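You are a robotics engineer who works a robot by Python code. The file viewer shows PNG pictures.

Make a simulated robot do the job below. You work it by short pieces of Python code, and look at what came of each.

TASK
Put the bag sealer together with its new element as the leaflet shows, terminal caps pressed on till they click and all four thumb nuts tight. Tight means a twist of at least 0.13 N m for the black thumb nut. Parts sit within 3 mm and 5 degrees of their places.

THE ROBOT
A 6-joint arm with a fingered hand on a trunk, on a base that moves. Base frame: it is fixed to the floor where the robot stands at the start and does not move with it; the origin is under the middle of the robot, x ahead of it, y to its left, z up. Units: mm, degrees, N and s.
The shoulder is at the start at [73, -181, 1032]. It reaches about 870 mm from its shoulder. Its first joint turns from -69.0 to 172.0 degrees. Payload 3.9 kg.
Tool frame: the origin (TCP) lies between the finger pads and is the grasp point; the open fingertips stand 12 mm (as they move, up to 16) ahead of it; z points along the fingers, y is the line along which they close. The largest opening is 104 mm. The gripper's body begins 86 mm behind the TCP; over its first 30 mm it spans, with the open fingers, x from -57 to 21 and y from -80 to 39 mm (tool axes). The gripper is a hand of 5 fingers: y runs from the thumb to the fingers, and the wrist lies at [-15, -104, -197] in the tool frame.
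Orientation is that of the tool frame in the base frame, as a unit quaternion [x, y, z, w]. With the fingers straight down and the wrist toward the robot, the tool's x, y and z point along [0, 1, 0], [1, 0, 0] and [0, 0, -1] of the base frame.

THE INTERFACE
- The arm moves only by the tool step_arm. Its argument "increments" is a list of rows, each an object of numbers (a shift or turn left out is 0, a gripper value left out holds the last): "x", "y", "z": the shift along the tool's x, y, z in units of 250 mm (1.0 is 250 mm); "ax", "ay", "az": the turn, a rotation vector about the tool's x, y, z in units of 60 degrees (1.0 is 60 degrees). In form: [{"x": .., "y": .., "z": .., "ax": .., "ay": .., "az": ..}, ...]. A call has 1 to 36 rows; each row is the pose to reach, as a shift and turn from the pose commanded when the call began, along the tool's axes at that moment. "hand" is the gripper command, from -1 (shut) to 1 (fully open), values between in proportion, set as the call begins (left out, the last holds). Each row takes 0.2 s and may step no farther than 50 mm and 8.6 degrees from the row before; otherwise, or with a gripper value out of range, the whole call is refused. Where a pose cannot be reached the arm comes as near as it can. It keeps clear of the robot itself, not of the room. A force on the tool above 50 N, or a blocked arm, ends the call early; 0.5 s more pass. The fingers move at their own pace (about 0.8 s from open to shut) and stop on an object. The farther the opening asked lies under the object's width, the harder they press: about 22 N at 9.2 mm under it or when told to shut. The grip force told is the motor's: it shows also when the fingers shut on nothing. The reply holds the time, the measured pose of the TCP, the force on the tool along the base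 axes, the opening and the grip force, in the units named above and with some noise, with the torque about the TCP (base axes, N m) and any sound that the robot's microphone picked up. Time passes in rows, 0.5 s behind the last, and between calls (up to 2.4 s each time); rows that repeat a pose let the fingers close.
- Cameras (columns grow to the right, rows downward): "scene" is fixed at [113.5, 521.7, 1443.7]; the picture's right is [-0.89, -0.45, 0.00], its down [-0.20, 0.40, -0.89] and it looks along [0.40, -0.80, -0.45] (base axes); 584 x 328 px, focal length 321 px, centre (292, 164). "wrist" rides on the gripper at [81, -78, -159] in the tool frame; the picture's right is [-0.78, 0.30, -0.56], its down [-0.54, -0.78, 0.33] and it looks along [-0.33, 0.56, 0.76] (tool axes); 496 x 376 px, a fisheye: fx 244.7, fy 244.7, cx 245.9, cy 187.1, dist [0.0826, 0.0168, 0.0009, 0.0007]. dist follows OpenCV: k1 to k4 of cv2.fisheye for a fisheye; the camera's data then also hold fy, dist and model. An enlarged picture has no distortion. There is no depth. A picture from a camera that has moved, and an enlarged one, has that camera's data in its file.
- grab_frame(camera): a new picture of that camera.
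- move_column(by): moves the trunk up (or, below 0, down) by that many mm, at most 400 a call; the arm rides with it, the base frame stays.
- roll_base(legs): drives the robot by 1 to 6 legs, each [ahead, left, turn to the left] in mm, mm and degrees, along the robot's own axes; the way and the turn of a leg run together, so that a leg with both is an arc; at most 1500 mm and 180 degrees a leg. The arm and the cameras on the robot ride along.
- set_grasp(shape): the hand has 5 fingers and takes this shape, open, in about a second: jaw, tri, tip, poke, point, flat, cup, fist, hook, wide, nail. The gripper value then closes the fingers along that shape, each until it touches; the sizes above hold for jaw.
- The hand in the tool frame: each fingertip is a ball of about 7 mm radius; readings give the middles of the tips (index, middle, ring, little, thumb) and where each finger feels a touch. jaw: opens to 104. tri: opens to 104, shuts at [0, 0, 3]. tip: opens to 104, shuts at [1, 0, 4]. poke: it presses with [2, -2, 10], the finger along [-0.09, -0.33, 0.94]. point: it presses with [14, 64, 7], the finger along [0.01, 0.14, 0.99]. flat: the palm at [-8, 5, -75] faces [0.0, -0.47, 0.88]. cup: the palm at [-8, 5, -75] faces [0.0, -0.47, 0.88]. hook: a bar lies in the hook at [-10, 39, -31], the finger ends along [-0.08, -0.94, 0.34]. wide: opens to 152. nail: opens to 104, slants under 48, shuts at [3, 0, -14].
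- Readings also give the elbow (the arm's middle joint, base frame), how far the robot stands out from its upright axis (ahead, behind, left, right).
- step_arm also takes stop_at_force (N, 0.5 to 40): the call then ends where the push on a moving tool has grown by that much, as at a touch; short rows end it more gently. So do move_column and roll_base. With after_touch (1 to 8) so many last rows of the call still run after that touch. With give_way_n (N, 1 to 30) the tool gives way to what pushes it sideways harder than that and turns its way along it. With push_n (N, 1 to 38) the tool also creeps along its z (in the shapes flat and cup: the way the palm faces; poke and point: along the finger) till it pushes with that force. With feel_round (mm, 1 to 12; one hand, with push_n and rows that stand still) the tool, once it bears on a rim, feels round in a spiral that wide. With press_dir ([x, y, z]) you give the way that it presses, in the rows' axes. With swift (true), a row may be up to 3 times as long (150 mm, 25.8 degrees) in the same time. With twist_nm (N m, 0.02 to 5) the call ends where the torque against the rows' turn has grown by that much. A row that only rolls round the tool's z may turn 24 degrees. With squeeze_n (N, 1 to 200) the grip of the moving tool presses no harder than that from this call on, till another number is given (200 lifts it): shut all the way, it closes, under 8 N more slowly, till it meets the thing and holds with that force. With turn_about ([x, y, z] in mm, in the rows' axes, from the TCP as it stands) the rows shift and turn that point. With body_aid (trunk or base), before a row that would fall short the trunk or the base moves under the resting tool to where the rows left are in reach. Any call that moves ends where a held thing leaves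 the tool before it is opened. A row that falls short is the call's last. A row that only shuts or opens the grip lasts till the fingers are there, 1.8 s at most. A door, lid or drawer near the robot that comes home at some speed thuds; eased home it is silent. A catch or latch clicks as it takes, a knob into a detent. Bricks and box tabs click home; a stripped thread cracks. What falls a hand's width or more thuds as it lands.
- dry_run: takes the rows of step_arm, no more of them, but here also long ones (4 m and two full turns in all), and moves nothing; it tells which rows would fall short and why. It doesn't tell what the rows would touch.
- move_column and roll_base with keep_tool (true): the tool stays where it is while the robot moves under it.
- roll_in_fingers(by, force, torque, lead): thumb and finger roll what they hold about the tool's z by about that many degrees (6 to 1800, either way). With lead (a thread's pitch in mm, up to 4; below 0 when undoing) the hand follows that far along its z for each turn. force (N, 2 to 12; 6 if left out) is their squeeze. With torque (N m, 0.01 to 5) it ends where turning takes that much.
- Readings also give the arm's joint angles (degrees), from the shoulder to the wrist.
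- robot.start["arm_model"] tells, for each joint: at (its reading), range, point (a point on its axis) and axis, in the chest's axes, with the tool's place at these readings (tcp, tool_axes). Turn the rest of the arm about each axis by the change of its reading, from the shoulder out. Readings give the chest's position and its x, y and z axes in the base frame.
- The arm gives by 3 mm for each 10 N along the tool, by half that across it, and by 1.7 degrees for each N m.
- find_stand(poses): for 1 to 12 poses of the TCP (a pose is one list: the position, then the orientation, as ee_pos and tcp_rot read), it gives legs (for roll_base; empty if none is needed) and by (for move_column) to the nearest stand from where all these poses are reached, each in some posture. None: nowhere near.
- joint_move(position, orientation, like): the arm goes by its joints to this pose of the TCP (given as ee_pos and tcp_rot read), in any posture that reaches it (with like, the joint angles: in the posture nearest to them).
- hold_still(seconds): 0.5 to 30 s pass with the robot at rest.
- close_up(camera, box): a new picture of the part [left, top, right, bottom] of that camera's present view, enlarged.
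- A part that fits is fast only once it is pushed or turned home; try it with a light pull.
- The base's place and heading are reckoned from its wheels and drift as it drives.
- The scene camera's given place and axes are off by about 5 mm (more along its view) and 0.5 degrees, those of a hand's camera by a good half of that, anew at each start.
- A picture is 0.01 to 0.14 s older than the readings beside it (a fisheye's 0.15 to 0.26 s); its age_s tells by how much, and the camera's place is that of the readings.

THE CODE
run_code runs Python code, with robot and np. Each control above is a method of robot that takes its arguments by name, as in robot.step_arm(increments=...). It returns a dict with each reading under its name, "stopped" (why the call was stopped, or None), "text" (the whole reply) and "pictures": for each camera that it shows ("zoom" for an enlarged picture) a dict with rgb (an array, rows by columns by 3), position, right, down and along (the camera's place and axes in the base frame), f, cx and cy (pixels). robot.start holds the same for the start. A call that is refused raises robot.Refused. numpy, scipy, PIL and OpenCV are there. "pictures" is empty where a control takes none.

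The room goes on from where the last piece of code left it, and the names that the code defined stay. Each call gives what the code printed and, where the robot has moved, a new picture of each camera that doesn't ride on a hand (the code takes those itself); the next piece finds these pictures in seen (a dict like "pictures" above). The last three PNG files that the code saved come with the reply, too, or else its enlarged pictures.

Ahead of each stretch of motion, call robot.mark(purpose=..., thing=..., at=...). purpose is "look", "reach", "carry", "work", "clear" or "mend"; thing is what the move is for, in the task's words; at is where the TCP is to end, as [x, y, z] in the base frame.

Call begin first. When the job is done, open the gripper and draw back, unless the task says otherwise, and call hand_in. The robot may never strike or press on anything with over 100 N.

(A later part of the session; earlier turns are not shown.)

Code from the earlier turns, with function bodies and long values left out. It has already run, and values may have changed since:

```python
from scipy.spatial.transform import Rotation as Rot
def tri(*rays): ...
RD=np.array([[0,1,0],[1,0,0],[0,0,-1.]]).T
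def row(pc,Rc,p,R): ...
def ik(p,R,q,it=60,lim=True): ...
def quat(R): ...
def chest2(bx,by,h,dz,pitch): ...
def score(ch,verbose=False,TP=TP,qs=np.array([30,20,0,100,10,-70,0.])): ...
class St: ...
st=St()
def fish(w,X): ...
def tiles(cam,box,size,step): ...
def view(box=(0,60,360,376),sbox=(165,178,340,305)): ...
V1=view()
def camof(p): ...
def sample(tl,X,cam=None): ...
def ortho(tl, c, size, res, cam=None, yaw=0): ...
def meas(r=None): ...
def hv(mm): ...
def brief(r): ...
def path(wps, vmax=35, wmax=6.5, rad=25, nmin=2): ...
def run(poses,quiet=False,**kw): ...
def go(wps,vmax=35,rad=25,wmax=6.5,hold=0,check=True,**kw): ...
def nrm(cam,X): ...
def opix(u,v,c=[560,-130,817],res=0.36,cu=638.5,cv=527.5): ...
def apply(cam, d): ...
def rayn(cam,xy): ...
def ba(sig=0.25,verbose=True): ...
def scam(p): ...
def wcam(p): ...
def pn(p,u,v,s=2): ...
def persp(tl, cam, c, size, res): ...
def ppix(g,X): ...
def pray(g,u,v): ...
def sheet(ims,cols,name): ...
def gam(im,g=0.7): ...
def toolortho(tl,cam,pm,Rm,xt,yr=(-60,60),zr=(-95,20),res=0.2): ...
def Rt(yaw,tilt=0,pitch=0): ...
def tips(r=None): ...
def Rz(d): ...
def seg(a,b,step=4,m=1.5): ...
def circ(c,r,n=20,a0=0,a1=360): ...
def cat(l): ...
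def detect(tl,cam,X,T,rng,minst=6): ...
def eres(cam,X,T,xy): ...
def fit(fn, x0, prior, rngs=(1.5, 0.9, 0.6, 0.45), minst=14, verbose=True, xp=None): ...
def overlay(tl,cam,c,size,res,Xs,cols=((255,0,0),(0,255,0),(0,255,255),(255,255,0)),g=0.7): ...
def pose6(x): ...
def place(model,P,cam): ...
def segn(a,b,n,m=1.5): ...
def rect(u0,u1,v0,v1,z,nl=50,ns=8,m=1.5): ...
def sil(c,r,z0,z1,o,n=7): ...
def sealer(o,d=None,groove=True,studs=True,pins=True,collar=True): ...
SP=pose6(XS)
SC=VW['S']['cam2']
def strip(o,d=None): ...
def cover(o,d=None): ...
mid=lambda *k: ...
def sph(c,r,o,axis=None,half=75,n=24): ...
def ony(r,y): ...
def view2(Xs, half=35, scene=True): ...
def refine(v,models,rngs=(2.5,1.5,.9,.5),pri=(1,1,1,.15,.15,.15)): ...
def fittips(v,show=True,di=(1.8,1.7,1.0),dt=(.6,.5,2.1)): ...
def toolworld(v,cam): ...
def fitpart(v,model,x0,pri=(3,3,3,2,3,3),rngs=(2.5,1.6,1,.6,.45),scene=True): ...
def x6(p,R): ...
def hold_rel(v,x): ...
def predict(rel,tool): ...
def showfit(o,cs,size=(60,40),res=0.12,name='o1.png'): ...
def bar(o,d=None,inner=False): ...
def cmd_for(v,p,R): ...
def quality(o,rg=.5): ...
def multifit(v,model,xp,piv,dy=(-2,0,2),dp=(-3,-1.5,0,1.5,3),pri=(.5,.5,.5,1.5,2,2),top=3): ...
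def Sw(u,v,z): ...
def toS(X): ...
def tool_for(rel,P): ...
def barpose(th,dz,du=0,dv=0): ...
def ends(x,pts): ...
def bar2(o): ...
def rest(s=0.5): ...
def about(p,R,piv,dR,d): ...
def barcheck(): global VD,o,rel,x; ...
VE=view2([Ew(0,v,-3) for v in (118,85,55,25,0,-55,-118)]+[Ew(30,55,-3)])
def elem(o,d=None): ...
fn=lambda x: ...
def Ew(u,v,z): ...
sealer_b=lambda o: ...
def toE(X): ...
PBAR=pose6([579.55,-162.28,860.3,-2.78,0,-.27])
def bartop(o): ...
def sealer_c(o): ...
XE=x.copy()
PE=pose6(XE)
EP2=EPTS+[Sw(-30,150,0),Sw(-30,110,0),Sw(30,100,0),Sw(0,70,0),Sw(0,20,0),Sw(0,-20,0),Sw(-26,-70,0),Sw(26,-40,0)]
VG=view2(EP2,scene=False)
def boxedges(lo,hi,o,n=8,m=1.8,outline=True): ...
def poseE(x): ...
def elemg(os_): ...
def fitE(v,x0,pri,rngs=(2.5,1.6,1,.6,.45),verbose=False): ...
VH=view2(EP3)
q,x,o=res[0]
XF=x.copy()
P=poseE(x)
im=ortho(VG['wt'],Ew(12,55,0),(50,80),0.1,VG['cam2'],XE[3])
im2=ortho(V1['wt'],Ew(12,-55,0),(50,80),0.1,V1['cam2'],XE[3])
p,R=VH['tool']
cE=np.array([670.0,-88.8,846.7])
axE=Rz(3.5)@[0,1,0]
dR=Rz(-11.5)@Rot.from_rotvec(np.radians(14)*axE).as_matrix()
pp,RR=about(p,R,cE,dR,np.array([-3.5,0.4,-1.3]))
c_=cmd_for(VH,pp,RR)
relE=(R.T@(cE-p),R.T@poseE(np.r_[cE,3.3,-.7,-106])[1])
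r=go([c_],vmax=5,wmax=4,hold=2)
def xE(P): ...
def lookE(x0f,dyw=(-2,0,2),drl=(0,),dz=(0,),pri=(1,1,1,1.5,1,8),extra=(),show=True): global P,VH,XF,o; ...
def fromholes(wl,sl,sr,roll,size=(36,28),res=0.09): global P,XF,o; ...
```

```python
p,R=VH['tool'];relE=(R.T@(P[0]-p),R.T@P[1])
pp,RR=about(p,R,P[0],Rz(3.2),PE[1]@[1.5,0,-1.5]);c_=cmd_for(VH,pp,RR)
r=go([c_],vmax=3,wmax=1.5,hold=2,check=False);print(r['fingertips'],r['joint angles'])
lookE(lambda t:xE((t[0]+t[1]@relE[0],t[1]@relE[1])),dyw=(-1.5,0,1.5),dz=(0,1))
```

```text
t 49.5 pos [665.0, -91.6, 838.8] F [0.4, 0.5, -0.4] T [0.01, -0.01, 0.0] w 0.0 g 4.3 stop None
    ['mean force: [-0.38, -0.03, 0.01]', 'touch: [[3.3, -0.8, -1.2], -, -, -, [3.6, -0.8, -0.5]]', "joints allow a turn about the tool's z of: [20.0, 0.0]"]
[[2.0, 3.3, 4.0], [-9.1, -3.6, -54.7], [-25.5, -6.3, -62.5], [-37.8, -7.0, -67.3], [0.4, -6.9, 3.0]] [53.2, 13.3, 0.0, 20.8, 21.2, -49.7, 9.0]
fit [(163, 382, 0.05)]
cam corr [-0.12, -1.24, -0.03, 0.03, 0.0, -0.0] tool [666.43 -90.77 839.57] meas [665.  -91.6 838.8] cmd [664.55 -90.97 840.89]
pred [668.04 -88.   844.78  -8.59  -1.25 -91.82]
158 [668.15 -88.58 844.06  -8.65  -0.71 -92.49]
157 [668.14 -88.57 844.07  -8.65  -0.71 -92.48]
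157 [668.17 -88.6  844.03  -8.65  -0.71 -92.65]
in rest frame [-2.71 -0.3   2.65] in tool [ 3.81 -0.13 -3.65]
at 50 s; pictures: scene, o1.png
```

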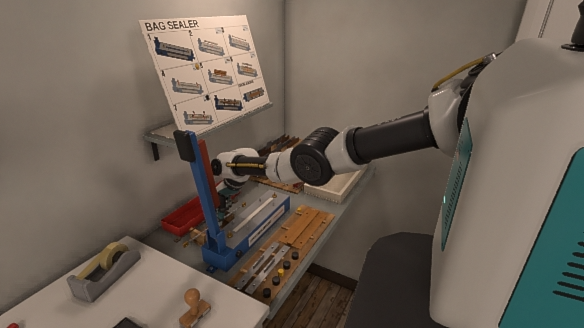

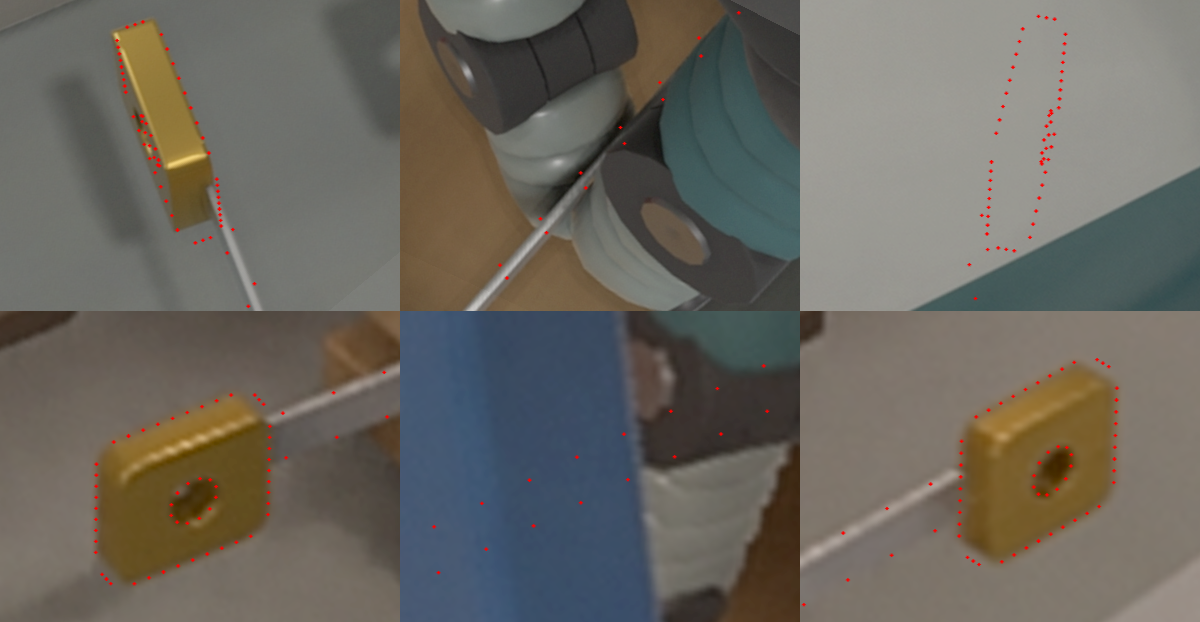

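```python
pS,RS=st.p.copy(),st.R.copy();pivS=P[0]-VH['tool'][0]+st.p
def rel_pose(du,dz,untilt=0):
    return about(pS,RS,pivS,Rot.from_rotvec(-np.radians(untilt)*PE[1][:,1]).as_matrix(),PE[1]@[du,0,dz])
seq=[rel_pose(*a) for a in [(3.3,1,.5),(3.8,3,1.5),(4.2,5.5,2.5),(4.6,8,3.5),(5.5,9.3,4),(7,9.3,4),(8.4,9.3,4)]]
print(robot.dry_run(increments=[row(st.p,st.R,*c) for c in seq])['text'].split('\n')[0])
XF0=XF.copy()
r=run([seq[0]]*3,hand=hv(4.5));print(r['fingertips'],r['joint angles'])
lookE(lambda t:XF0+[1,0,-.3,0,.6,0],dyw=(-1.5,0,1.5),drl=(0,-20))
```

```text
every row is in reach
t 50.6 pos [669.6, -90.7, 841.6] F [0.0, 0.7, -0.5] T [-0.01, 0.02, 0.02] w 0.0 g 0.1 stop None
    ['mean force: [0.13, -0.05, -0.15]', 'touch: [[2.1, -2.9, -0.8], -, -, -, -]', "joints allow a turn about the tool's z of: [10.0, 0.0]"]
[[2.0, 3.3, 4.0], [-9.1, -3.6, -54.7], [-25.5, -6.3, -62.5], [-37.8, -7.0, -67.3], [0.1, -10.0, 3.8]] [53.5, 13.3, 0.0, 20.5, 21.2, -49.1, 8.8]
fit [(163, 382, 0.05)]
cam corr [-0.44, -0.65, -0.16, 0.01, 0.01, 0.08] tool [669.36 -91.24 841.67] meas [669.6 -90.7 841.6] cmd [667.86 -91.39 841.89]
pred [669.15 -88.58 843.76  -8.65  -0.11 -92.49]
142 [ 667.63  -88.81  844.64   -8.61    1.02 -101.42]
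138 [ 668.35  -87.15  844.26   -9.63    0.06 -100.59]
137 [ 668.35  -87.16  844.26   -9.64    0.06 -100.64]
in rest frame [-3.19 -0.59  3.23] in tool [ 2.4  -2.99 -1.72]
at 52 s; pictures: scene, o1.png
```

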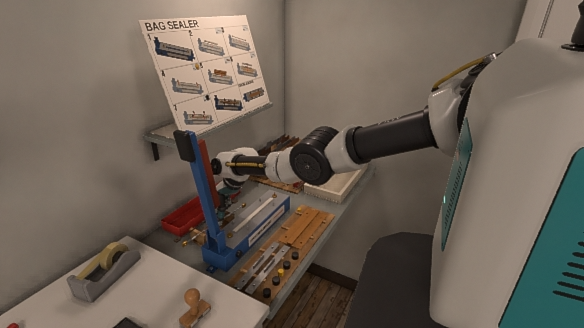

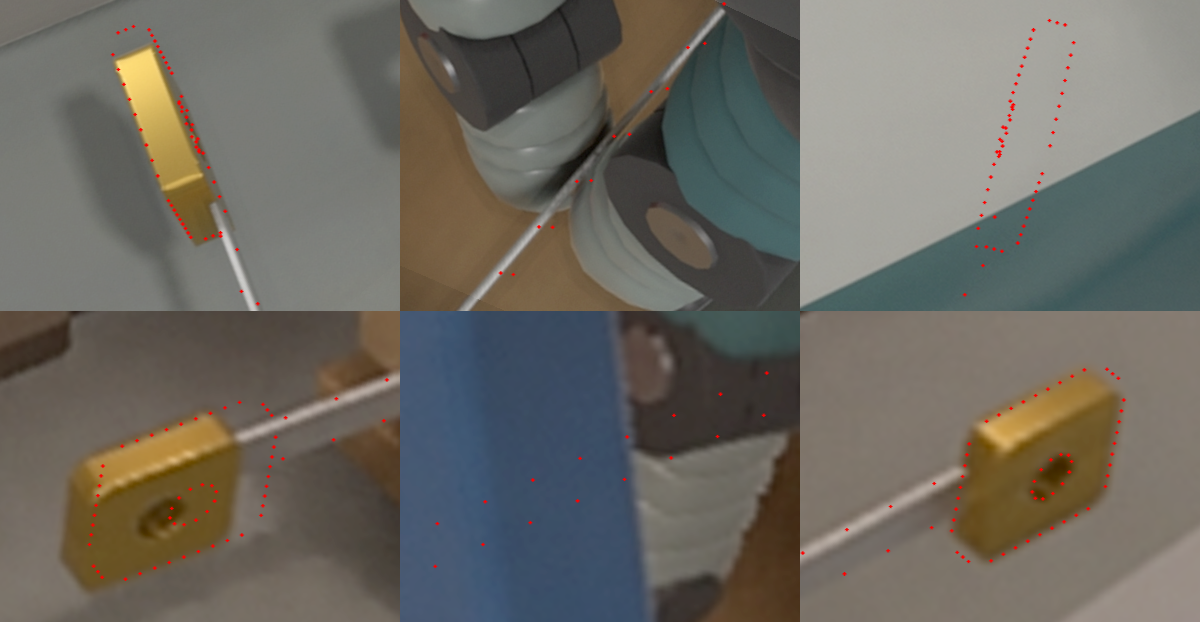

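```python
rest();print(st.r['fingertips'])
lookE(lambda t:np.array([668.35,-87.15,844.1,-9.6,0,-100.6]),dyw=(-1,0,1),drl=(0,-12),pri=(1,1,.3,1,.1,8))
```

```text
t 52.1 pos [669.6, -90.8, 841.7] F [-0.8, 0.0, 0.1] T [0.0, 0.03, -0.01] w 5.7 g 0.0 stop None
    ['mean force: [-0.22, -0.5, 0.04]']
[[1.7, 8.6, 3.6], [-8.5, -4.4, -51.9], [-25.0, -5.6, -58.7], [-36.5, -7.6, -65.2], [0.7, -10.5, 3.4]]
fit [(160, 382, 0.05)]
cam corr [-0.32, -0.67, -0.12, 0.02, -0.02, 0.12] tool [669.33 -91.24 841.65] meas [669.6 -90.8 841.7] cmd [667.86 -91.39 841.89]
pred [ 668.35  -87.15  844.1    -9.6     0.   -100.6 ]
196 [669.56 -87.83 843.71  -9.68  -0.   -98.95]
195 [669.56 -87.84 843.7   -9.68  -0.01 -99.17]
195 [669.56 -87.84 843.7   -9.68  -0.01 -99.15]
in rest frame [-1.4   0.63  2.3 ] in tool [ 3.7  -1.24 -0.79]
at 52 s; pictures: scene, o1.png
```

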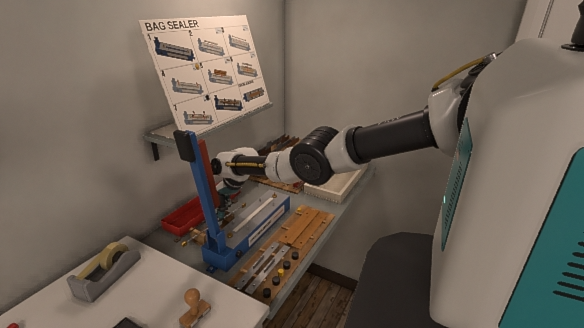

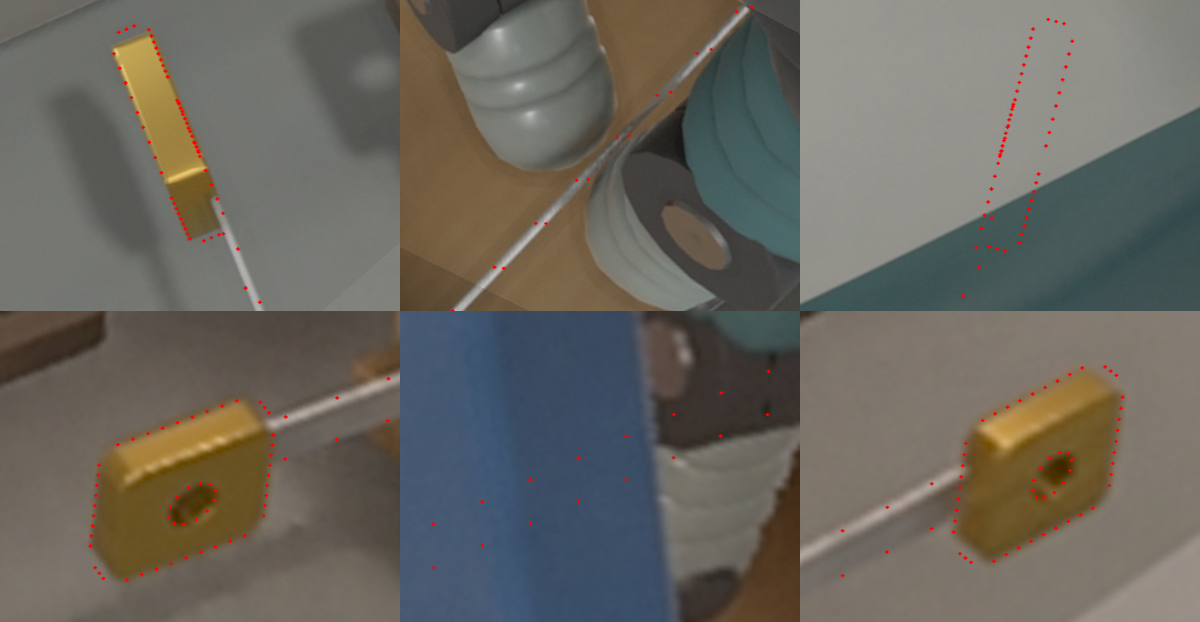

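```python
seq=[rel_pose(*a) for a in [(3.6,3,1.5),(3.9,5.5,2.5),(4.2,7.8,3.5),(5.2,8.8,4),(6.4,8.8,4),(7.5,8.8,4),(8.4,8.8,4)]]
r=run(seq+[seq[-1]]*2);print(r['fingertips'],r['joint angles'])
VH=view2(EP2+[Ew(3,118,3),Ew(3,-118,3)]);refine(VH,[(sealer_c,SP),(bartop,PBAR)],pri=(1,1,1,.1,.1,.1))
Pq=poseE([672,-88,842,-9.5,0,0])
sheet([gam(persp(tl,cam,Pq[0]+Pq[1]@[0,v,0],(36,28),0.09)[0]) for tl,cam in((VH['wt'],VH['cam2']),(VH['st'],SC)) for v in(115,0,-115)],3,'o1.png')
```

```text
t 54.0 pos [673.1, -90.1, 848.3] F [0.0, -0.4, -0.1] T [-0.02, 0.01, 0.0] w 6.7 g 0.1 stop None
    ['mean force: [-0.16, 0.0, 0.07]', "joints allow a turn about the tool's z of: [30.0, -10.0]"]
[[1.4, 10.2, 4.5], [-9.6, -3.5, -47.8], [-24.8, -7.3, -55.9], [-36.8, -8.3, -61.9], [0.5, -10.9, 3.4]] [46.9, 13.7, 0.0, 33.5, 21.6, -51.8, 11.0]
fit [(164, 382, 0.06)]
cam corr [-0.0, -1.63, -0.05, 0.02, -0.0, 0.06] tool [674.87 -91.26 850.17] meas [673.1 -90.1 848.3] cmd [673.16 -92.07 849.64]
at 54 s; pictures: scene, o1.png
```

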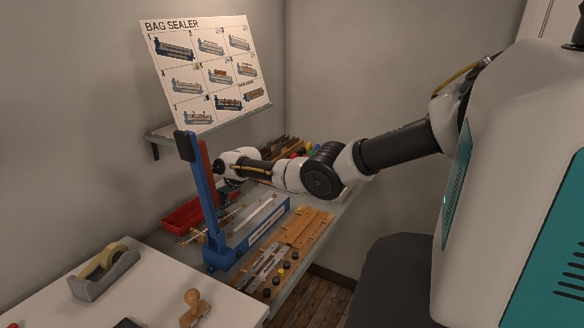

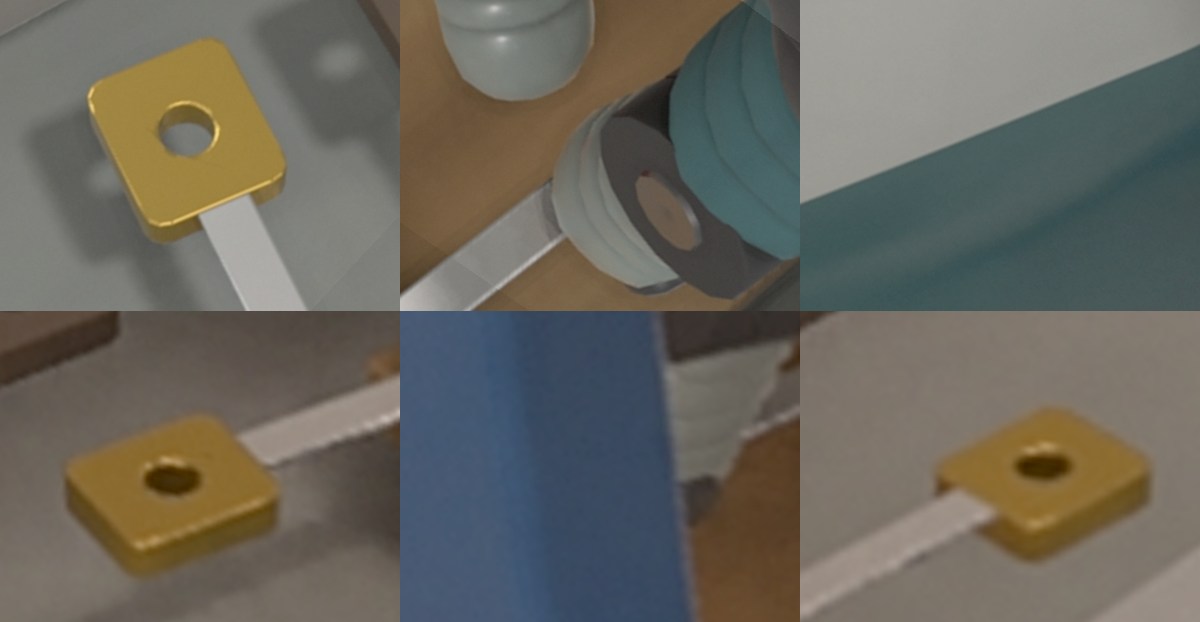

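```python
res=[]
for du in (-2,0):
    for yw in (-10.5,-9):
        x,o=fitE(VH,[671+du,-88,842.4,yw,0,180],(1,1,.3,1,.1,.5));res.append((quality(o),x,o))
res.sort(key=lambda t:-t[0])
for q,x,o in res[:3]:print(round(q),x)
q,XF,o=res[0];P=poseE(XF);showfit(o,[P[0]+P[1]@[0,v,0] for v in (115,0,-115)],(36,28),0.09)
p,R=VH['tool'];ft=np.array(st.r['fingertips']);print(toE(P[0]),'index',toE(p+R@(ft[0]+[1.2,1.5,-1.1])),'thumb',toE(p+R@(ft[4]+[.5,1.2,0])),x6(p,R@RD.T))
```

```text
206 [670.71 -87.88 841.9  -10.1   -0.02 179.95]
205 [670.71 -87.88 841.9  -10.1   -0.01 179.96]
205 [670.71 -87.88 841.9  -10.1   -0.01 179.95]
[-0.26  0.73  0.48] index [15.85 -0.49  4.27] thumb [-5.27  1.53  7.53] [674.87 -91.26 850.17 -16.88  17.54   9.75]
at 54 s; pictures: o1.png
```

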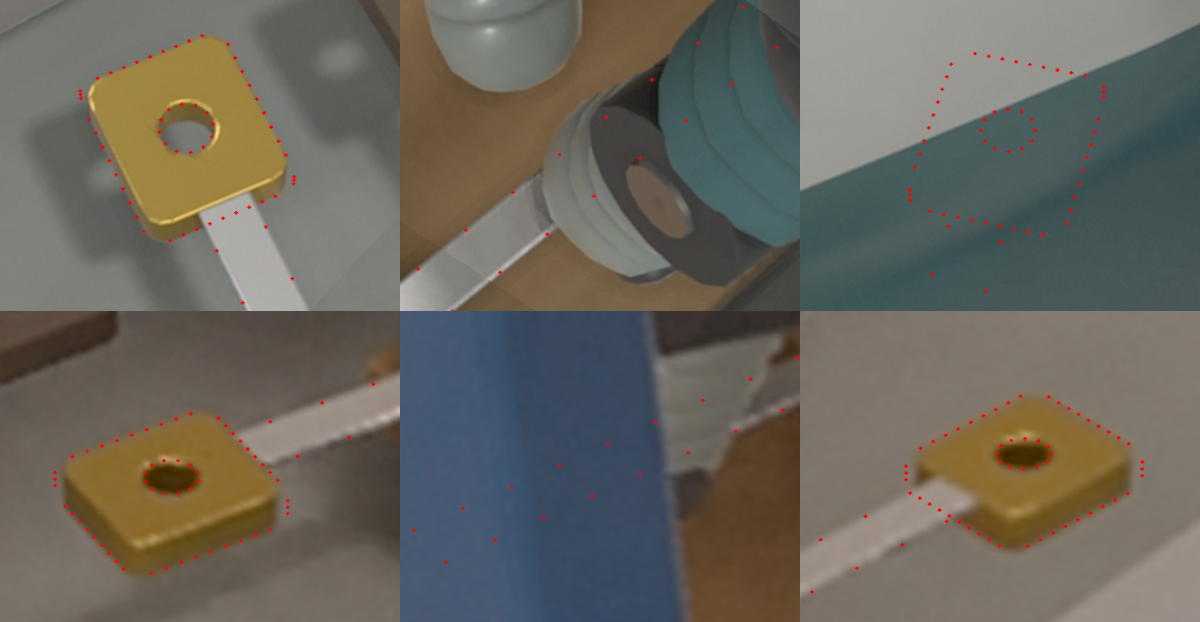

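```python
PIN=np.array([2.5,0.4,3.0]);axE=P[1][:,1]
Rn=Rot.from_rotvec(-np.radians(3.5)*axE).as_matrix()@R
tp=np.array([670.71,-87.88,841.5-0.9])-Rn@PIN
p_,R_=cmd_for(VH,tp,Rn);print(p_-st.p)
r=go([([p_[0],p_[1],st.p[2]+0.5],R_),(p_,R_)],vmax=2.6,rad=2,hold=3,hand=hv(13),check=False);print(r['fingertips'])
rest()
def lookflat(x0,pri=(1,1,.3,1,.1,.5),show=True):
    global VH,XF,P,o
    VH=view2(EP2+[Ew(3,118,3),Ew(3,-118,3)]);refine(VH,[(sealer_c,SP),(bartop,PBAR)],pri=(1,1,1,.1,.1,.1))
    XF,o=fitE(VH,x0,pri);P=poseE(XF);print(round(quality(o)),XF)
    if show:showfit(o,[P[0]+P[1]@[0,v,0] for v in (115,0,-115)],(36,28),0.09)
    p,R=VH['tool'];ft=np.array(st.r['fingertips']);print('el',toE(P[0]),'pinch',toE(p+R@PIN),'index',toE(p+R@(ft[0]+[1.2,1.5,-1.1])),'thumb',toE(p+R@(ft[4]+[.5,1.2,0])))
lookflat(XF)
```

```text
[-5.28  0.26 -7.45]
t 56.3 pos [667.2, -90.8, 841.2] F [-0.4, 0.5, 0.1] T [0.0, 0.03, -0.03] w 14.1 g 0.1 stop None
    ['mean force: [-0.41, -0.2, -0.02]', "joints allow a turn about the tool's z of: [40.0, -20.0]"]
[[1.5, 12.9, 3.6], [-8.3, -3.9, -47.4], [-24.8, -7.3, -55.9], [-36.8, -8.3, -61.9], [0.0, -14.6, 4.0]]
t 56.8 pos [667.2, -90.9, 841.4] F [0.9, -0.7, 0.1] T [0.04, -0.03, 0.03] w 14.1 g 0.1 stop None
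    ['mean force: [-0.03, 0.14, 0.12]']
fit [(145, 382, 0.04)]
cam corr [-0.51, 0.02, -2.95, 0.47, -0.06, 0.18] tool [668.45 -90.6  842.76] meas [667.2 -90.9 841.4] cmd [667.89 -91.8  842.18]
190 [671.13 -88.12 841.56 -10.19  -0.07 180.12]
el [0.18 0.54 0.15] pinch [-1.45  0.97 -0.76] index [12.35 -1.29 -1.74] thumb [-15.41   1.69  -0.82]
at 57 s; pictures: scene, o1.png
```

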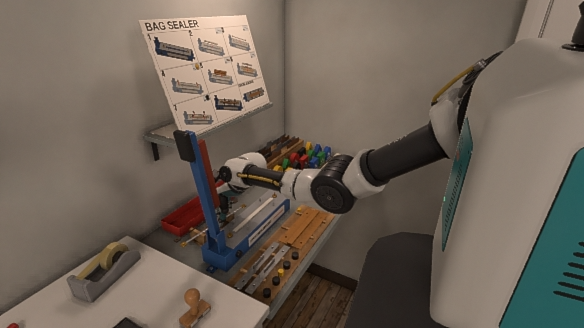

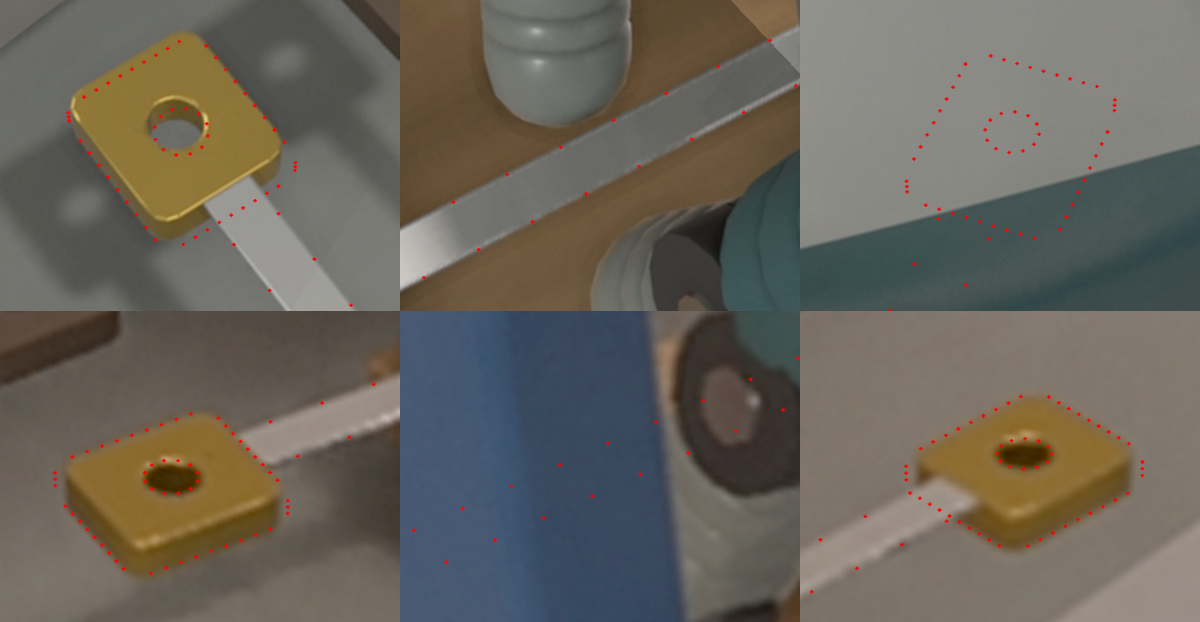

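```python
def restm(o): return cat([segn([-14,v,0],[45.3,v,0],14,3) for v in(-65,-55,55,65)]+[segn([u,s*55,0],[u,s*65,0],6,1.5) for u in(-14,45.3) for s in(-1,1)])
vs=[(V1['wt'],V1['cam2']),(V1['st'],SC),(VG['wt'],VG['cam2']),(VE['wt'],VE['cam2'])]
fn=lambda x:[(tl,cam,*cat([place(restm,pose6(x[:6]),cam),place(elem,pose6(x[6:]),cam)])) for tl,cam in vs]
x=fit(fn,[*Ew(0,0,0),-7.3,0,-.25,*Ew(33,0,0),-7.3,0,-.25],[1,1,.5,.3,.1,.2]*2,rngs=(1.5,1,.7,.45));print(x);PR=pose6(x[:6]);PO=pose6(x[6:])
def refine(v,models,rngs=(2.2,1.4,.9,.5),pri=(.8,.8,.8,.06,.06,.06),c0=(.3,-1.25,-.2,.04,.06,.02)):
    def fn(x):
        cam=apply(v['cam'],x);return [(v['wt'],cam,*cat([place(m,P,cam) for m,P in models]))]
    best=None
    for d in ([0,0,0],[0,0,1.2],[0,0,-1.2]):
        x=fit(fn,np.array(c0)+np.r_[d,0,0,0],pri,rngs=rngs,verbose=False,xp=c0);q=quality(fn(x))
        if best is None or q>best[0]:best=(q,x)
    q,x=best;v['cam2']=apply(v['cam'],x);v['tool']=toolworld(v,v['cam2']);print('cam',round(q),np.round(x,2).tolist(),'tool',v['tool'][0],'meas',v['tcp'][0],'cmd',v['cmd'][0])
STAT=[(sealer_c,SP),(bartop,PBAR),(restm,PR),(elem,PO)]
EP4=EP2+[Ew(3,118,3),Ew(3,-118,3),Ew(33,118,3),Ew(33,60,0),Ew(-10,60,0)]
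def lookflat(x0,pri=(1,1,.3,1,.1,.5),show=True):
    global VH,XF,P,o
    VH=view2(EP4);refine(VH,STAT)
    XF,o=fitE(VH,x0,pri);P=poseE(XF);print(round(quality(o)),XF)
    if show:showfit(o,[P[0]+P[1]@[0,v,0] for v in (115,0,-115)],(36,28),0.09)
    p,R=VH['tool'];ft=np.array(st.r['fingertips']);print('el',toE(P[0]),'pinch',toE(p+R@PIN),'index',toE(p+R@(ft[0]+[1.2,1.5,-1.1])),'thumb',toE(p+R@(ft[4]+[.5,1.2,0])))
lookflat([670.71,-87.88,842.1,-10.1,0,180])
```

```text
fit [(200, 268, 0.13), (233, 268, 0.13), (122, 268, 0.1), (234, 268, 0.07)]
[671.48 -88.67 840.37  -7.27  -0.01  -0.48 703.35 -92.56 841.72  -7.39  -0.1   -1.65]
cam 221 [-1.2, -1.27, -2.56, 0.04, 0.08, -0.06] tool [668.35 -90.59 842.56] meas [667.2 -90.9 841.4] cmd [667.89 -91.8  842.18]
211 [670.83 -87.83 841.89 -10.08  -0.01 180.2 ]
el [-0.15  0.79  0.47] pinch [-1.56  0.96 -0.98] index [12.23 -1.3  -2.05] thumb [-15.52   1.67  -0.95]
at 57 s; pictures: o1.png
```

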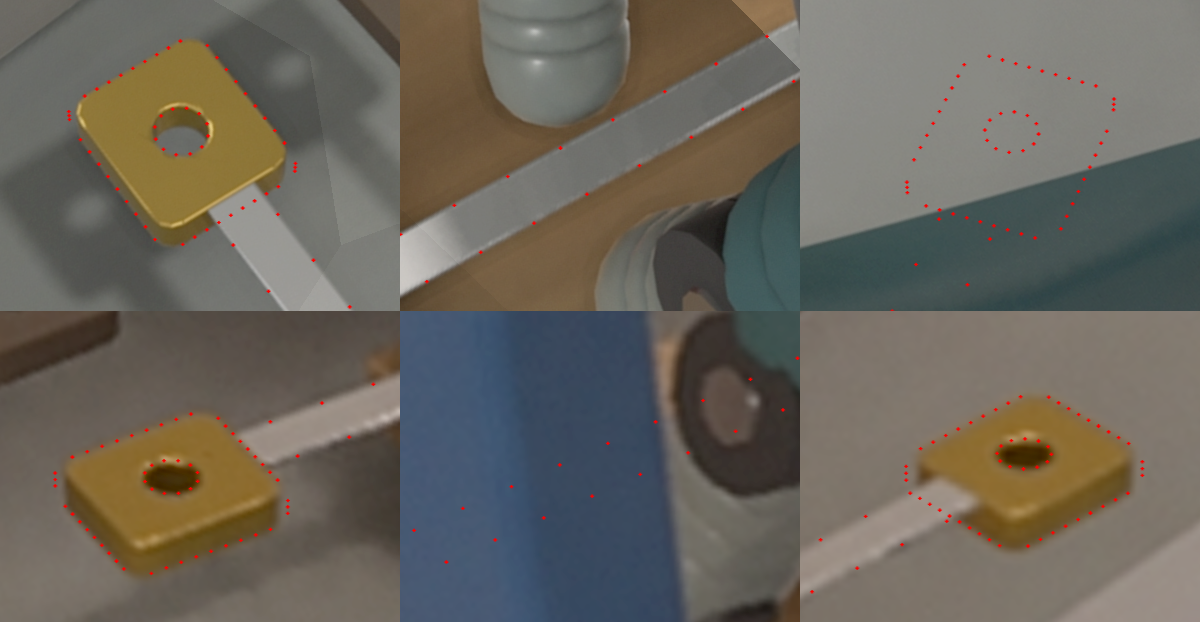

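```python
r=run([(st.p+PE[1]@[1.2,0,0.8],st.R)]*3,quiet=True)
r=run([(st.p,st.R)]*7,hand=hv(1.5),squeeze_n=4);print(r['fingertips'])
VH=view2(EP4);refine(VH,STAT)
P=poseE([670.7,-87.9,845,-10,0,0])
sheet([gam(persp(tl,cam,P[0]+P[1]@[0,v,0],(36,28),0.09)[0]) for tl,cam in((VH['wt'],VH['cam2']),(VH['st'],SC)) for v in(115,0,-115)],3,'o1.png')
```

```text
t 59.7 pos [668.5, -91.4, 841.4] F [0.0, -0.4, -0.7] T [0.01, 0.0, -0.02] w 0.6 g 4.1 stop None
    ['mean force: [0.06, 0.06, -0.01]', 'touch: [[1.5, 0.0, -0.3], -, -, -, [1.6, -0.8, -0.3]]', "joints allow a turn about the tool's z of: [40.0, -20.0]"]
[[1.9, 3.6, 4.8], [-9.1, -3.4, -55.0], [-24.9, -6.3, -61.7], [-36.1, -7.0, -66.9], [0.2, -6.7, 2.5]]
cam 219 [-0.82, -2.43, -1.74, 0.05, 0.13, -0.04] tool [670.6  -91.22 843.26] meas [668.5 -91.4 841.4] cmd [669.07 -91.95 842.99]
at 60 s; pictures: scene, o1.png
```

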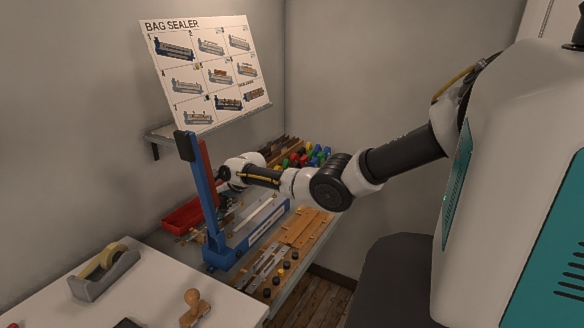

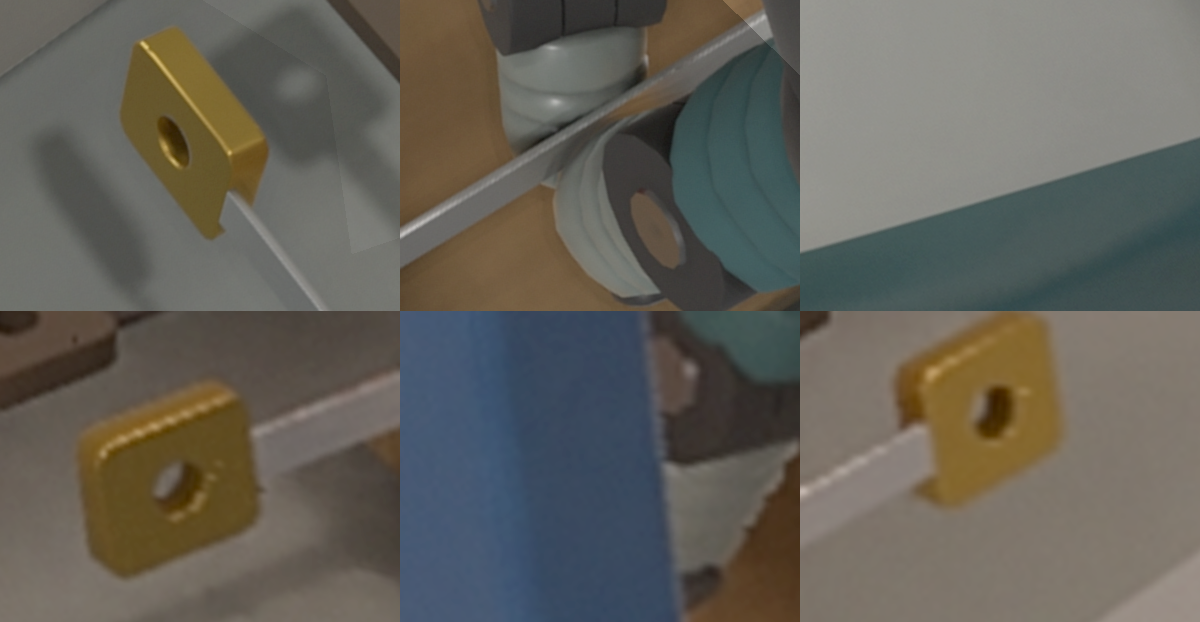

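```python
def fromholes(wl,sl,sr,roll,hz=3.7,size=(36,28),res=0.09):
    global XF,P,o
    cL=P[0]+P[1]@[0,115,0];cR=P[0]+P[1]@[0,-115,0]
    g1=persp(VH['wt'],VH['cam2'],cL,size,res)[1];g2=persp(VH['st'],SC,cL,size,res)[1];g3=persp(VH['st'],SC,cR,size,res)[1]
    hl,e=tri(pray(g1,*wl),pray(g2,*sl));o_,d_=pray(g3,*sr);ts=np.linspace(900,1300,4001);k=np.argmin(np.abs(np.linalg.norm(o_+ts[:,None]*d_-hl,axis=1)-236));hr=o_+ts[k]*d_
    a=(hl-hr)/236;print(hl,e,hr);best=[]
    for rl in roll:
        x0=np.r_[0,0,0,np.degrees(np.arctan2(-a[0],a[1])),np.degrees(np.arcsin(a[2])),rl];x0[:3]=(hl+hr)/2-poseE(x0)[1]@[0,0,hz]
        x,o=fitE(VH,x0,(.5,.5,.5,.4,.4,6),rngs=(1,.7,.45));best.append((quality(o),x,o));print(round(best[-1][0]),x)
    q,XF,o=max(best,key=lambda t:t[0]);P=poseE(XF);showfit(o,[P[0]+P[1]@[0,v,0] for v in (115,0,-115)],size,res)
    p,R=VH['tool'];print('in rest frame',toE(P[0]),'in tool',R.T@(P[0]-p))
fromholes((173,141),(179,176),(193,101),(90,98,106),hz=0)
p,R=VH['tool'];axE=P[1][:,1]*[1,1,0];axE/=np.linalg.norm(axE)
for th in (0,10,20,30,36,42):
    dR=Rot.from_rotvec(-np.radians(th)*axE).as_matrix();pp,RR=about(p,R,P[0],dR,PE[1]@[8,0,0])
    print(th,'cam',pp+RR@[85,-85,-169],'thumb',[toS(pp+RR@np.array(q))[[0,2]] for q in([1,-29,-17],[1,-36,-35],[1,-43,-55],[-20,-75,-120])])
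```

```text
[690.1   28.27 844.43] [7.415006690762881e-05, 7.415006676303661e-05] [ 654.3  -204.96  847.41]
200 [672.17 -88.34 845.99  -8.78  -0.73 101.36]
200 [672.17 -88.34 845.98  -8.78  -0.73 101.38]
201 [672.16 -88.34 845.99  -8.78  -0.73 101.43]
in rest frame [1.25 0.45 4.57] in tool [ 3.91  0.35 -1.69]
0 cam [ 626.12  -45.34 1038.39] thumb [array([67.63,  6.91]), array([61.5 , 24.76]), array([55.44, 44.51]), array([ 21.29, 103.45])]
10 cam [ 594.01  -40.38 1025.04] thumb [array([65.12,  1.73]), array([55.99, 18.33]), array([46.6 , 36.81]), array([ 2.74, 89.54])]
20 cam [ 564.68  -35.85 1006.25] thumb [array([63.54, -3.81]), array([51.68, 11.03]), array([39.23, 27.69]), array([-13.13,  72.6 ])]
30 cam [539.02 -31.88 982.59] thumb [array([62.94, -9.54]), array([48.69,  3.09]), array([33.55, 17.42]), array([-25.83,  53.16])]
36 cam [525.71 -29.83 966.35] thumb [array([ 63.06, -12.99]), array([47.57, -1.89]), array([31.02, 10.83]), array([-31.77,  40.52])]
42 cam [514.16 -28.04 948.79] thumb [array([ 63.54, -16.42]), array([46.98, -6.95]), array([29.19,  4.02]), array([-36.36,  27.34])]
at 60 s; pictures: o1.png
```

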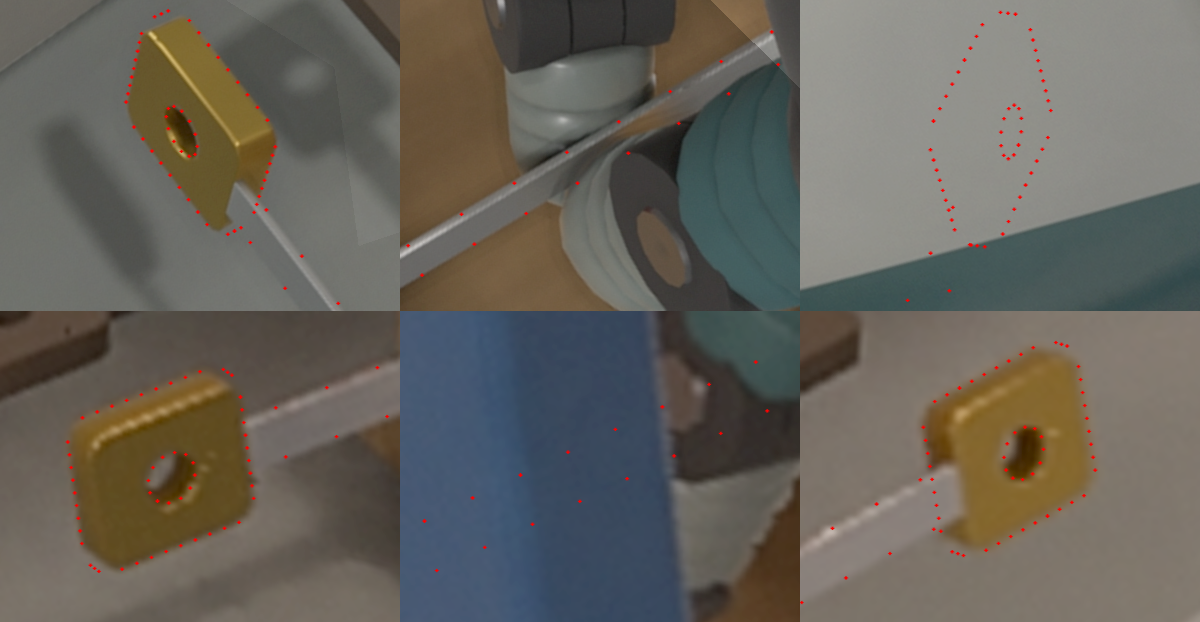

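```python
prof=np.array([[1,-14,8],[1,-29,-17],[1,-36,-35],[1,-43,-55],[1,-43,-68]],float)
prof=np.vstack([np.linspace(prof[i],prof[i+1],15) for i in range(4)])
cF=P[0].copy();pF,RF=VH['tool'];VF0=VH
def leanpose(th,du,dv,dz,dyaw=1.0):
    dR=Rz(dyaw)@Rot.from_rotvec(-np.radians(th)*axE).as_matrix();return about(pF,RF,cF,dR,PE[1]@[du,dv,dz])
def clear(pp,RR,opn=0):
    Q=np.array([toS(pp+RR@(q-[0,opn*np.clip((q[2]+88)/90,0,1),0])) for q in prof])
    return np.min(np.hypot(np.maximum(Q[:,0]-41,0),np.maximum(Q[:,2]+.5,0))),Q[44]
for th in (25,30,35,40,45,48,52):
    print(th,[(dz,round(clear(*leanpose(th,11,-18,dz),3.5)[0],1)) for dz in (-7,-4,-2,0,3,6,9,12,15)],clear(*leanpose(th,11,-18,6),3.5)[1])
c_=cmd_for(VF0,*leanpose(48,11,-18,10));print(robot.dry_run(increments=[row(st.p,st.R,*c_)])['text'])
cp=np.array(st.r['chest position']);cr=np.array(st.r['chest axes']).T;q=np.array(st.r['joint angles'])
for th in (0,10,20,30,40,48):
    c_=cmd_for(VF0,*leanpose(th,11,-18,10));q,e,s=ik(cr.T@(c_[0]-cp+[-2,2,2]),cr.T@c_[1],q);print(th,q,round(s))
```

```text
25 [(-7, np.float64(6.8)), (-4, np.float64(8.7)), (-2, np.float64(9.9)), (0, np.float64(11.2)), (3, np.float64(13.2)), (6, np.float64(15.2)), (9, np.float64(17.2)), (12, np.float64(19.2)), (15, np.float64(21.2))] [36.71 51.47 28.3 ]
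30 [(-7, np.float64(2.5)), (-4, np.float64(4.5)), (-2, np.float64(5.9)), (0, np.float64(7.3)), (3, np.float64(9.4)), (6, np.float64(11.6)), (9, np.float64(13.7)), (12, np.float64(15.9)), (15, np.float64(18.1))] [34.13 51.69 22.93]
35 [(-7, np.float64(0.0)), (-4, np.float64(0.2)), (-2, np.float64(1.6)), (0, np.float64(3.2)), (3, np.float64(5.5)), (6, np.float64(7.7)), (9, np.float64(10.0)), (12, np.float64(12.3)), (15, np.float64(14.7))] [32.02 51.87 17.36]
40 [(-7, np.float64(0.0)), (-4, np.float64(0.0)), (-2, np.float64(0.0)), (0, np.float64(0.0)), (3, np.float64(1.4)), (6, np.float64(3.7)), (9, np.float64(6.1)), (12, np.float64(8.6)), (15, np.float64(11.0))] [30.4  52.01 11.63]
45 [(-7, np.float64(0.0)), (-4, np.float64(0.0)), (-2, np.float64(0.0)), (0, np.float64(0.0)), (3, np.float64(0.0)), (6, np.float64(0.0)), (9, np.float64(2.0)), (12, np.float64(4.6)), (15, np.float64(7.1))] [29.29 52.11  5.78]
48 [(-7, np.float64(0.0)), (-4, np.float64(0.0)), (-2, np.float64(0.0)), (0, np.float64(0.0)), (3, np.float64(0.0)), (6, np.float64(0.0)), (9, np.float64(0.0)), (12, np.float64(2.1)), (15, np.float64(4.7))] [28.87 52.14  2.23]
52 [(-7, np.float64(0.0)), (-4, np.float64(0.0)), (-2, np.float64(0.0)), (0, np.float64(0.0)), (3, np.float64(0.0)), (6, np.float64(0.0)), (9, np.float64(0.0)), (12, np.float64(0.0)), (15, np.float64(1.5))] [28.59 52.17 -2.53]
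every row is in reach
fingertips at the last pose, as now bent (base frame): [[686.0, -110.0, 853.0], [639.0, -132.0, 884.0], [633.0, -148.0, 882.0], [629.0, -159.0, 881.0], [677.0, -109.0, 846.0]]
0 [ 45.73  15.71   0.    34.81  25.68 -49.27   7.  ] 35
10 [ 35.19  16.3    0.    49.48  27.47 -42.96   8.23] 58
20 [ 28.55  16.51   0.    55.97  30.23 -32.74   6.12] 52
30 [ 24.17  16.58   0.    58.41  37.09 -21.22  -1.15] 36
40 [ 21.65  17.88   0.    59.16  61.17 -11.55 -25.  ] 19
48 [ 23.14  23.92   0.    49.89 133.27 -15.4  -93.75] 14
at 60 s; pictures: scene
```

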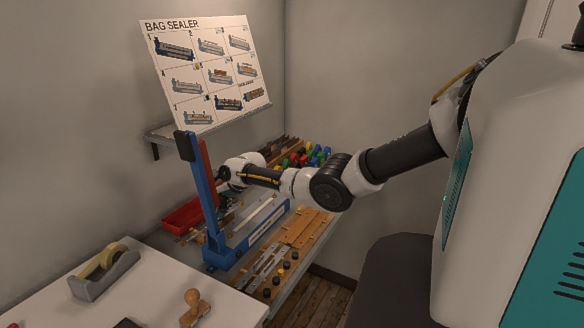

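```python
LP=lambda *a:cmd_for(VF0,*leanpose(*a))
keys=[(2,0.5,-1,2),(6,2,-3,4),(12,4,-7,5),(18,6.5,-11,6),(24,9,-15,7),(29,10.5,-17,8),(33,11,-18,9),(36,11,-18,10),(38.3,11,-18,11),(40,11,-18,12),(41.3,11,-18,12.6),(42.4,11,-18,13.1),(43.4,11,-18,13.6),(44.4,11,-18,14),(45.4,11,-18,14.4),(46.4,11,-18,14.8),(47.5,11,-18,15.1),(48.7,11,-18,15.4),(50,11,-18,15.6)]
seq=[LP(*k) for k in keys];print(robot.dry_run(increments=[row(st.p,st.R,*c) for c in seq])['text'].split('\n')[0])
relE=(RF.T@(cF-pF),RF.T@P[1])
r=run(seq+[seq[-1]]*2);print(r['fingertips'],r['joint angles'])
EP5=[Ew(12,v,18) for v in (100,60,20,-18,-136)]+[Ew(33,118,3),Ew(33,60,0),Ew(-10,60,0),Sw(0,118,5),Sw(26,70,5),Sw(30,150,0),Sw(35,110,0)]
VH=view2(EP5);refine(VH,STAT)
p,R=VH['tool'];xp=xE((p+R@relE[0],R@relE[1]));print(xp);P=poseE(xp)
sheet([gam(persp(tl,cam,P[0]+P[1]@[0,v,0],(36,28),0.09)[0]) for tl,cam in((VH['wt'],VH['cam2']),(VH['st'],SC)) for v in(115,0,-115)],3,'o1.png')
```

```text
every row is in reach
t 64.0 pos [680.0, -110.6, 857.2] F [0.0, -0.3, -0.4] T [0.0, 0.01, 0.02] w 0.6 g 4.6 stop None
    ['mean force: [0.21, 0.27, 0.37]', 'touch: [[1.6, 0.1, -0.4], -, -, -, [1.6, -1.8, -0.1]]', "joints allow a turn about the tool's z of: [10.0, -20.0]"]
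[[1.9, 3.6, 4.8], [-9.1, -3.4, -55.0], [-24.9, -6.3, -61.7], [-36.1, -7.0, -66.9], [0.2, -6.7, 2.5]] [23.9, 24.5, 0.0, 47.1, 141.8, -18.4, -102.9]
cam 190 [-2.09, -0.53, 1.74, 0.22, 0.12, -0.17] tool [ 682.13 -111.76  857.95] meas [ 680.  -110.6  857.2] cmd [ 680.15 -111.55  858.78]
[ 681.13 -108.52  860.54   -7.77   -0.49   51.14]
at 64 s; pictures: scene, o1.png
```

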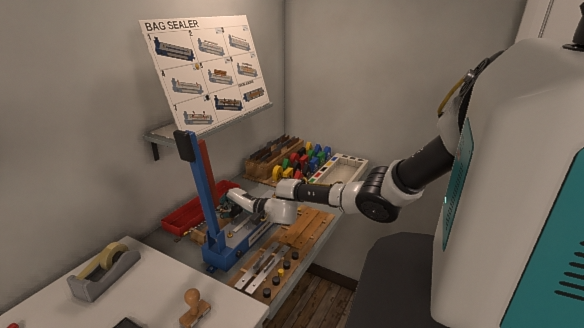

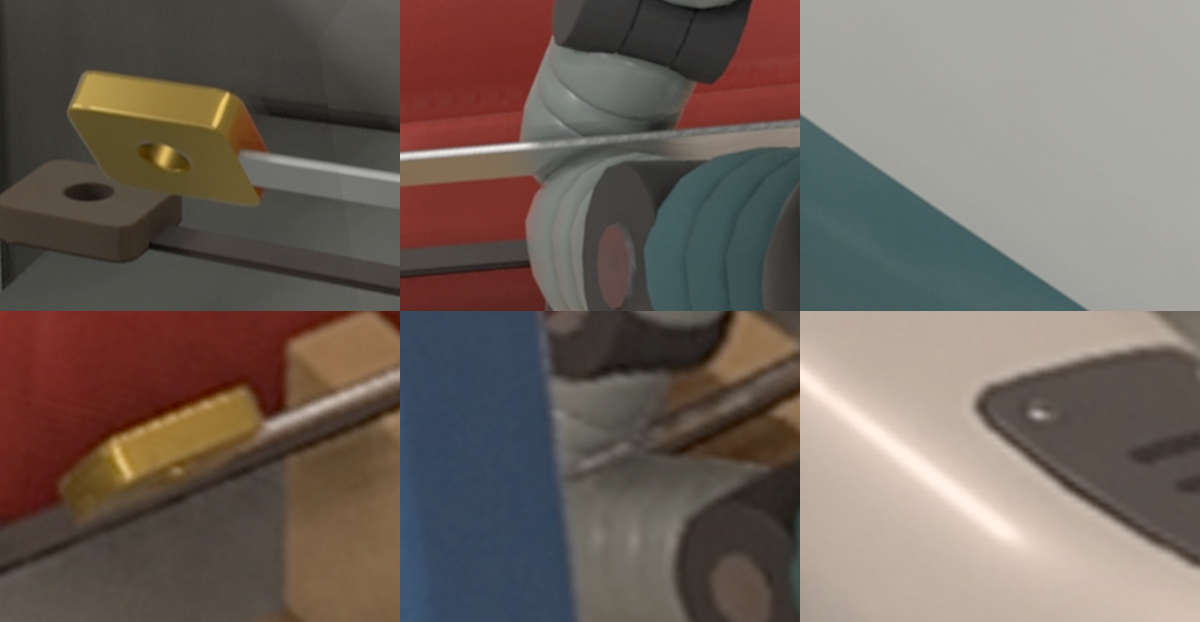

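```python
def fromleft(wl,sl,roll,hz,size=(36,28),res=0.09):
    global XF,P,o
    cL=P[0]+P[1]@[0,115,0];g1=persp(VH['wt'],VH['cam2'],cL,size,res)[1];g2=persp(VH['st'],SC,cL,size,res)[1]
    hl,e=tri(pray(g1,*wl),pray(g2,*sl));print(hl,e);best=[]
    for rl in roll:
        x0=xE(P);x0[5]=rl;h0=hl-poseE(x0)[1]@[0,0,hz];a=h0-P[0];a/=np.linalg.norm(a)
        x0=np.r_[h0-118*a,np.degrees(np.arctan2(-a[0],a[1])),np.degrees(np.arcsin(a[2])),rl]
        x,o=fitE(VH,x0,(.5,.5,.5,.4,.4,6),rngs=(1,.7,.45));best.append((quality(o),x,o));print(round(best[-1][0]),x)
    q,XF,o=max(best,key=lambda t:t[0]);P=poseE(XF);showfit(o,[P[0]+P[1]@[0,v,0] for v in (115,0,-115)],size,res)
    p,R=VH['tool'];print('in rest frame',toE(P[0]),'in tool',R.T@(P[0]-p))
fromleft((164,157),(178,162),(50,57,64),0)
```

```text
[696.27   8.33 859.72] [0.5879788533863908, 0.5879788533863671]
128 [ 681.13 -108.13  860.41   -7.81   -0.76   50.94]
128 [ 680.97 -108.21  860.5    -7.58   -0.74   53.44]
103 [ 681.7  -108.33  860.33   -7.74   -0.75   58.53]
in rest frame [ 12.58 -18.15  19.01] in tool [ 4.19  0.14 -1.7 ]
at 64 s; pictures: o1.png
```

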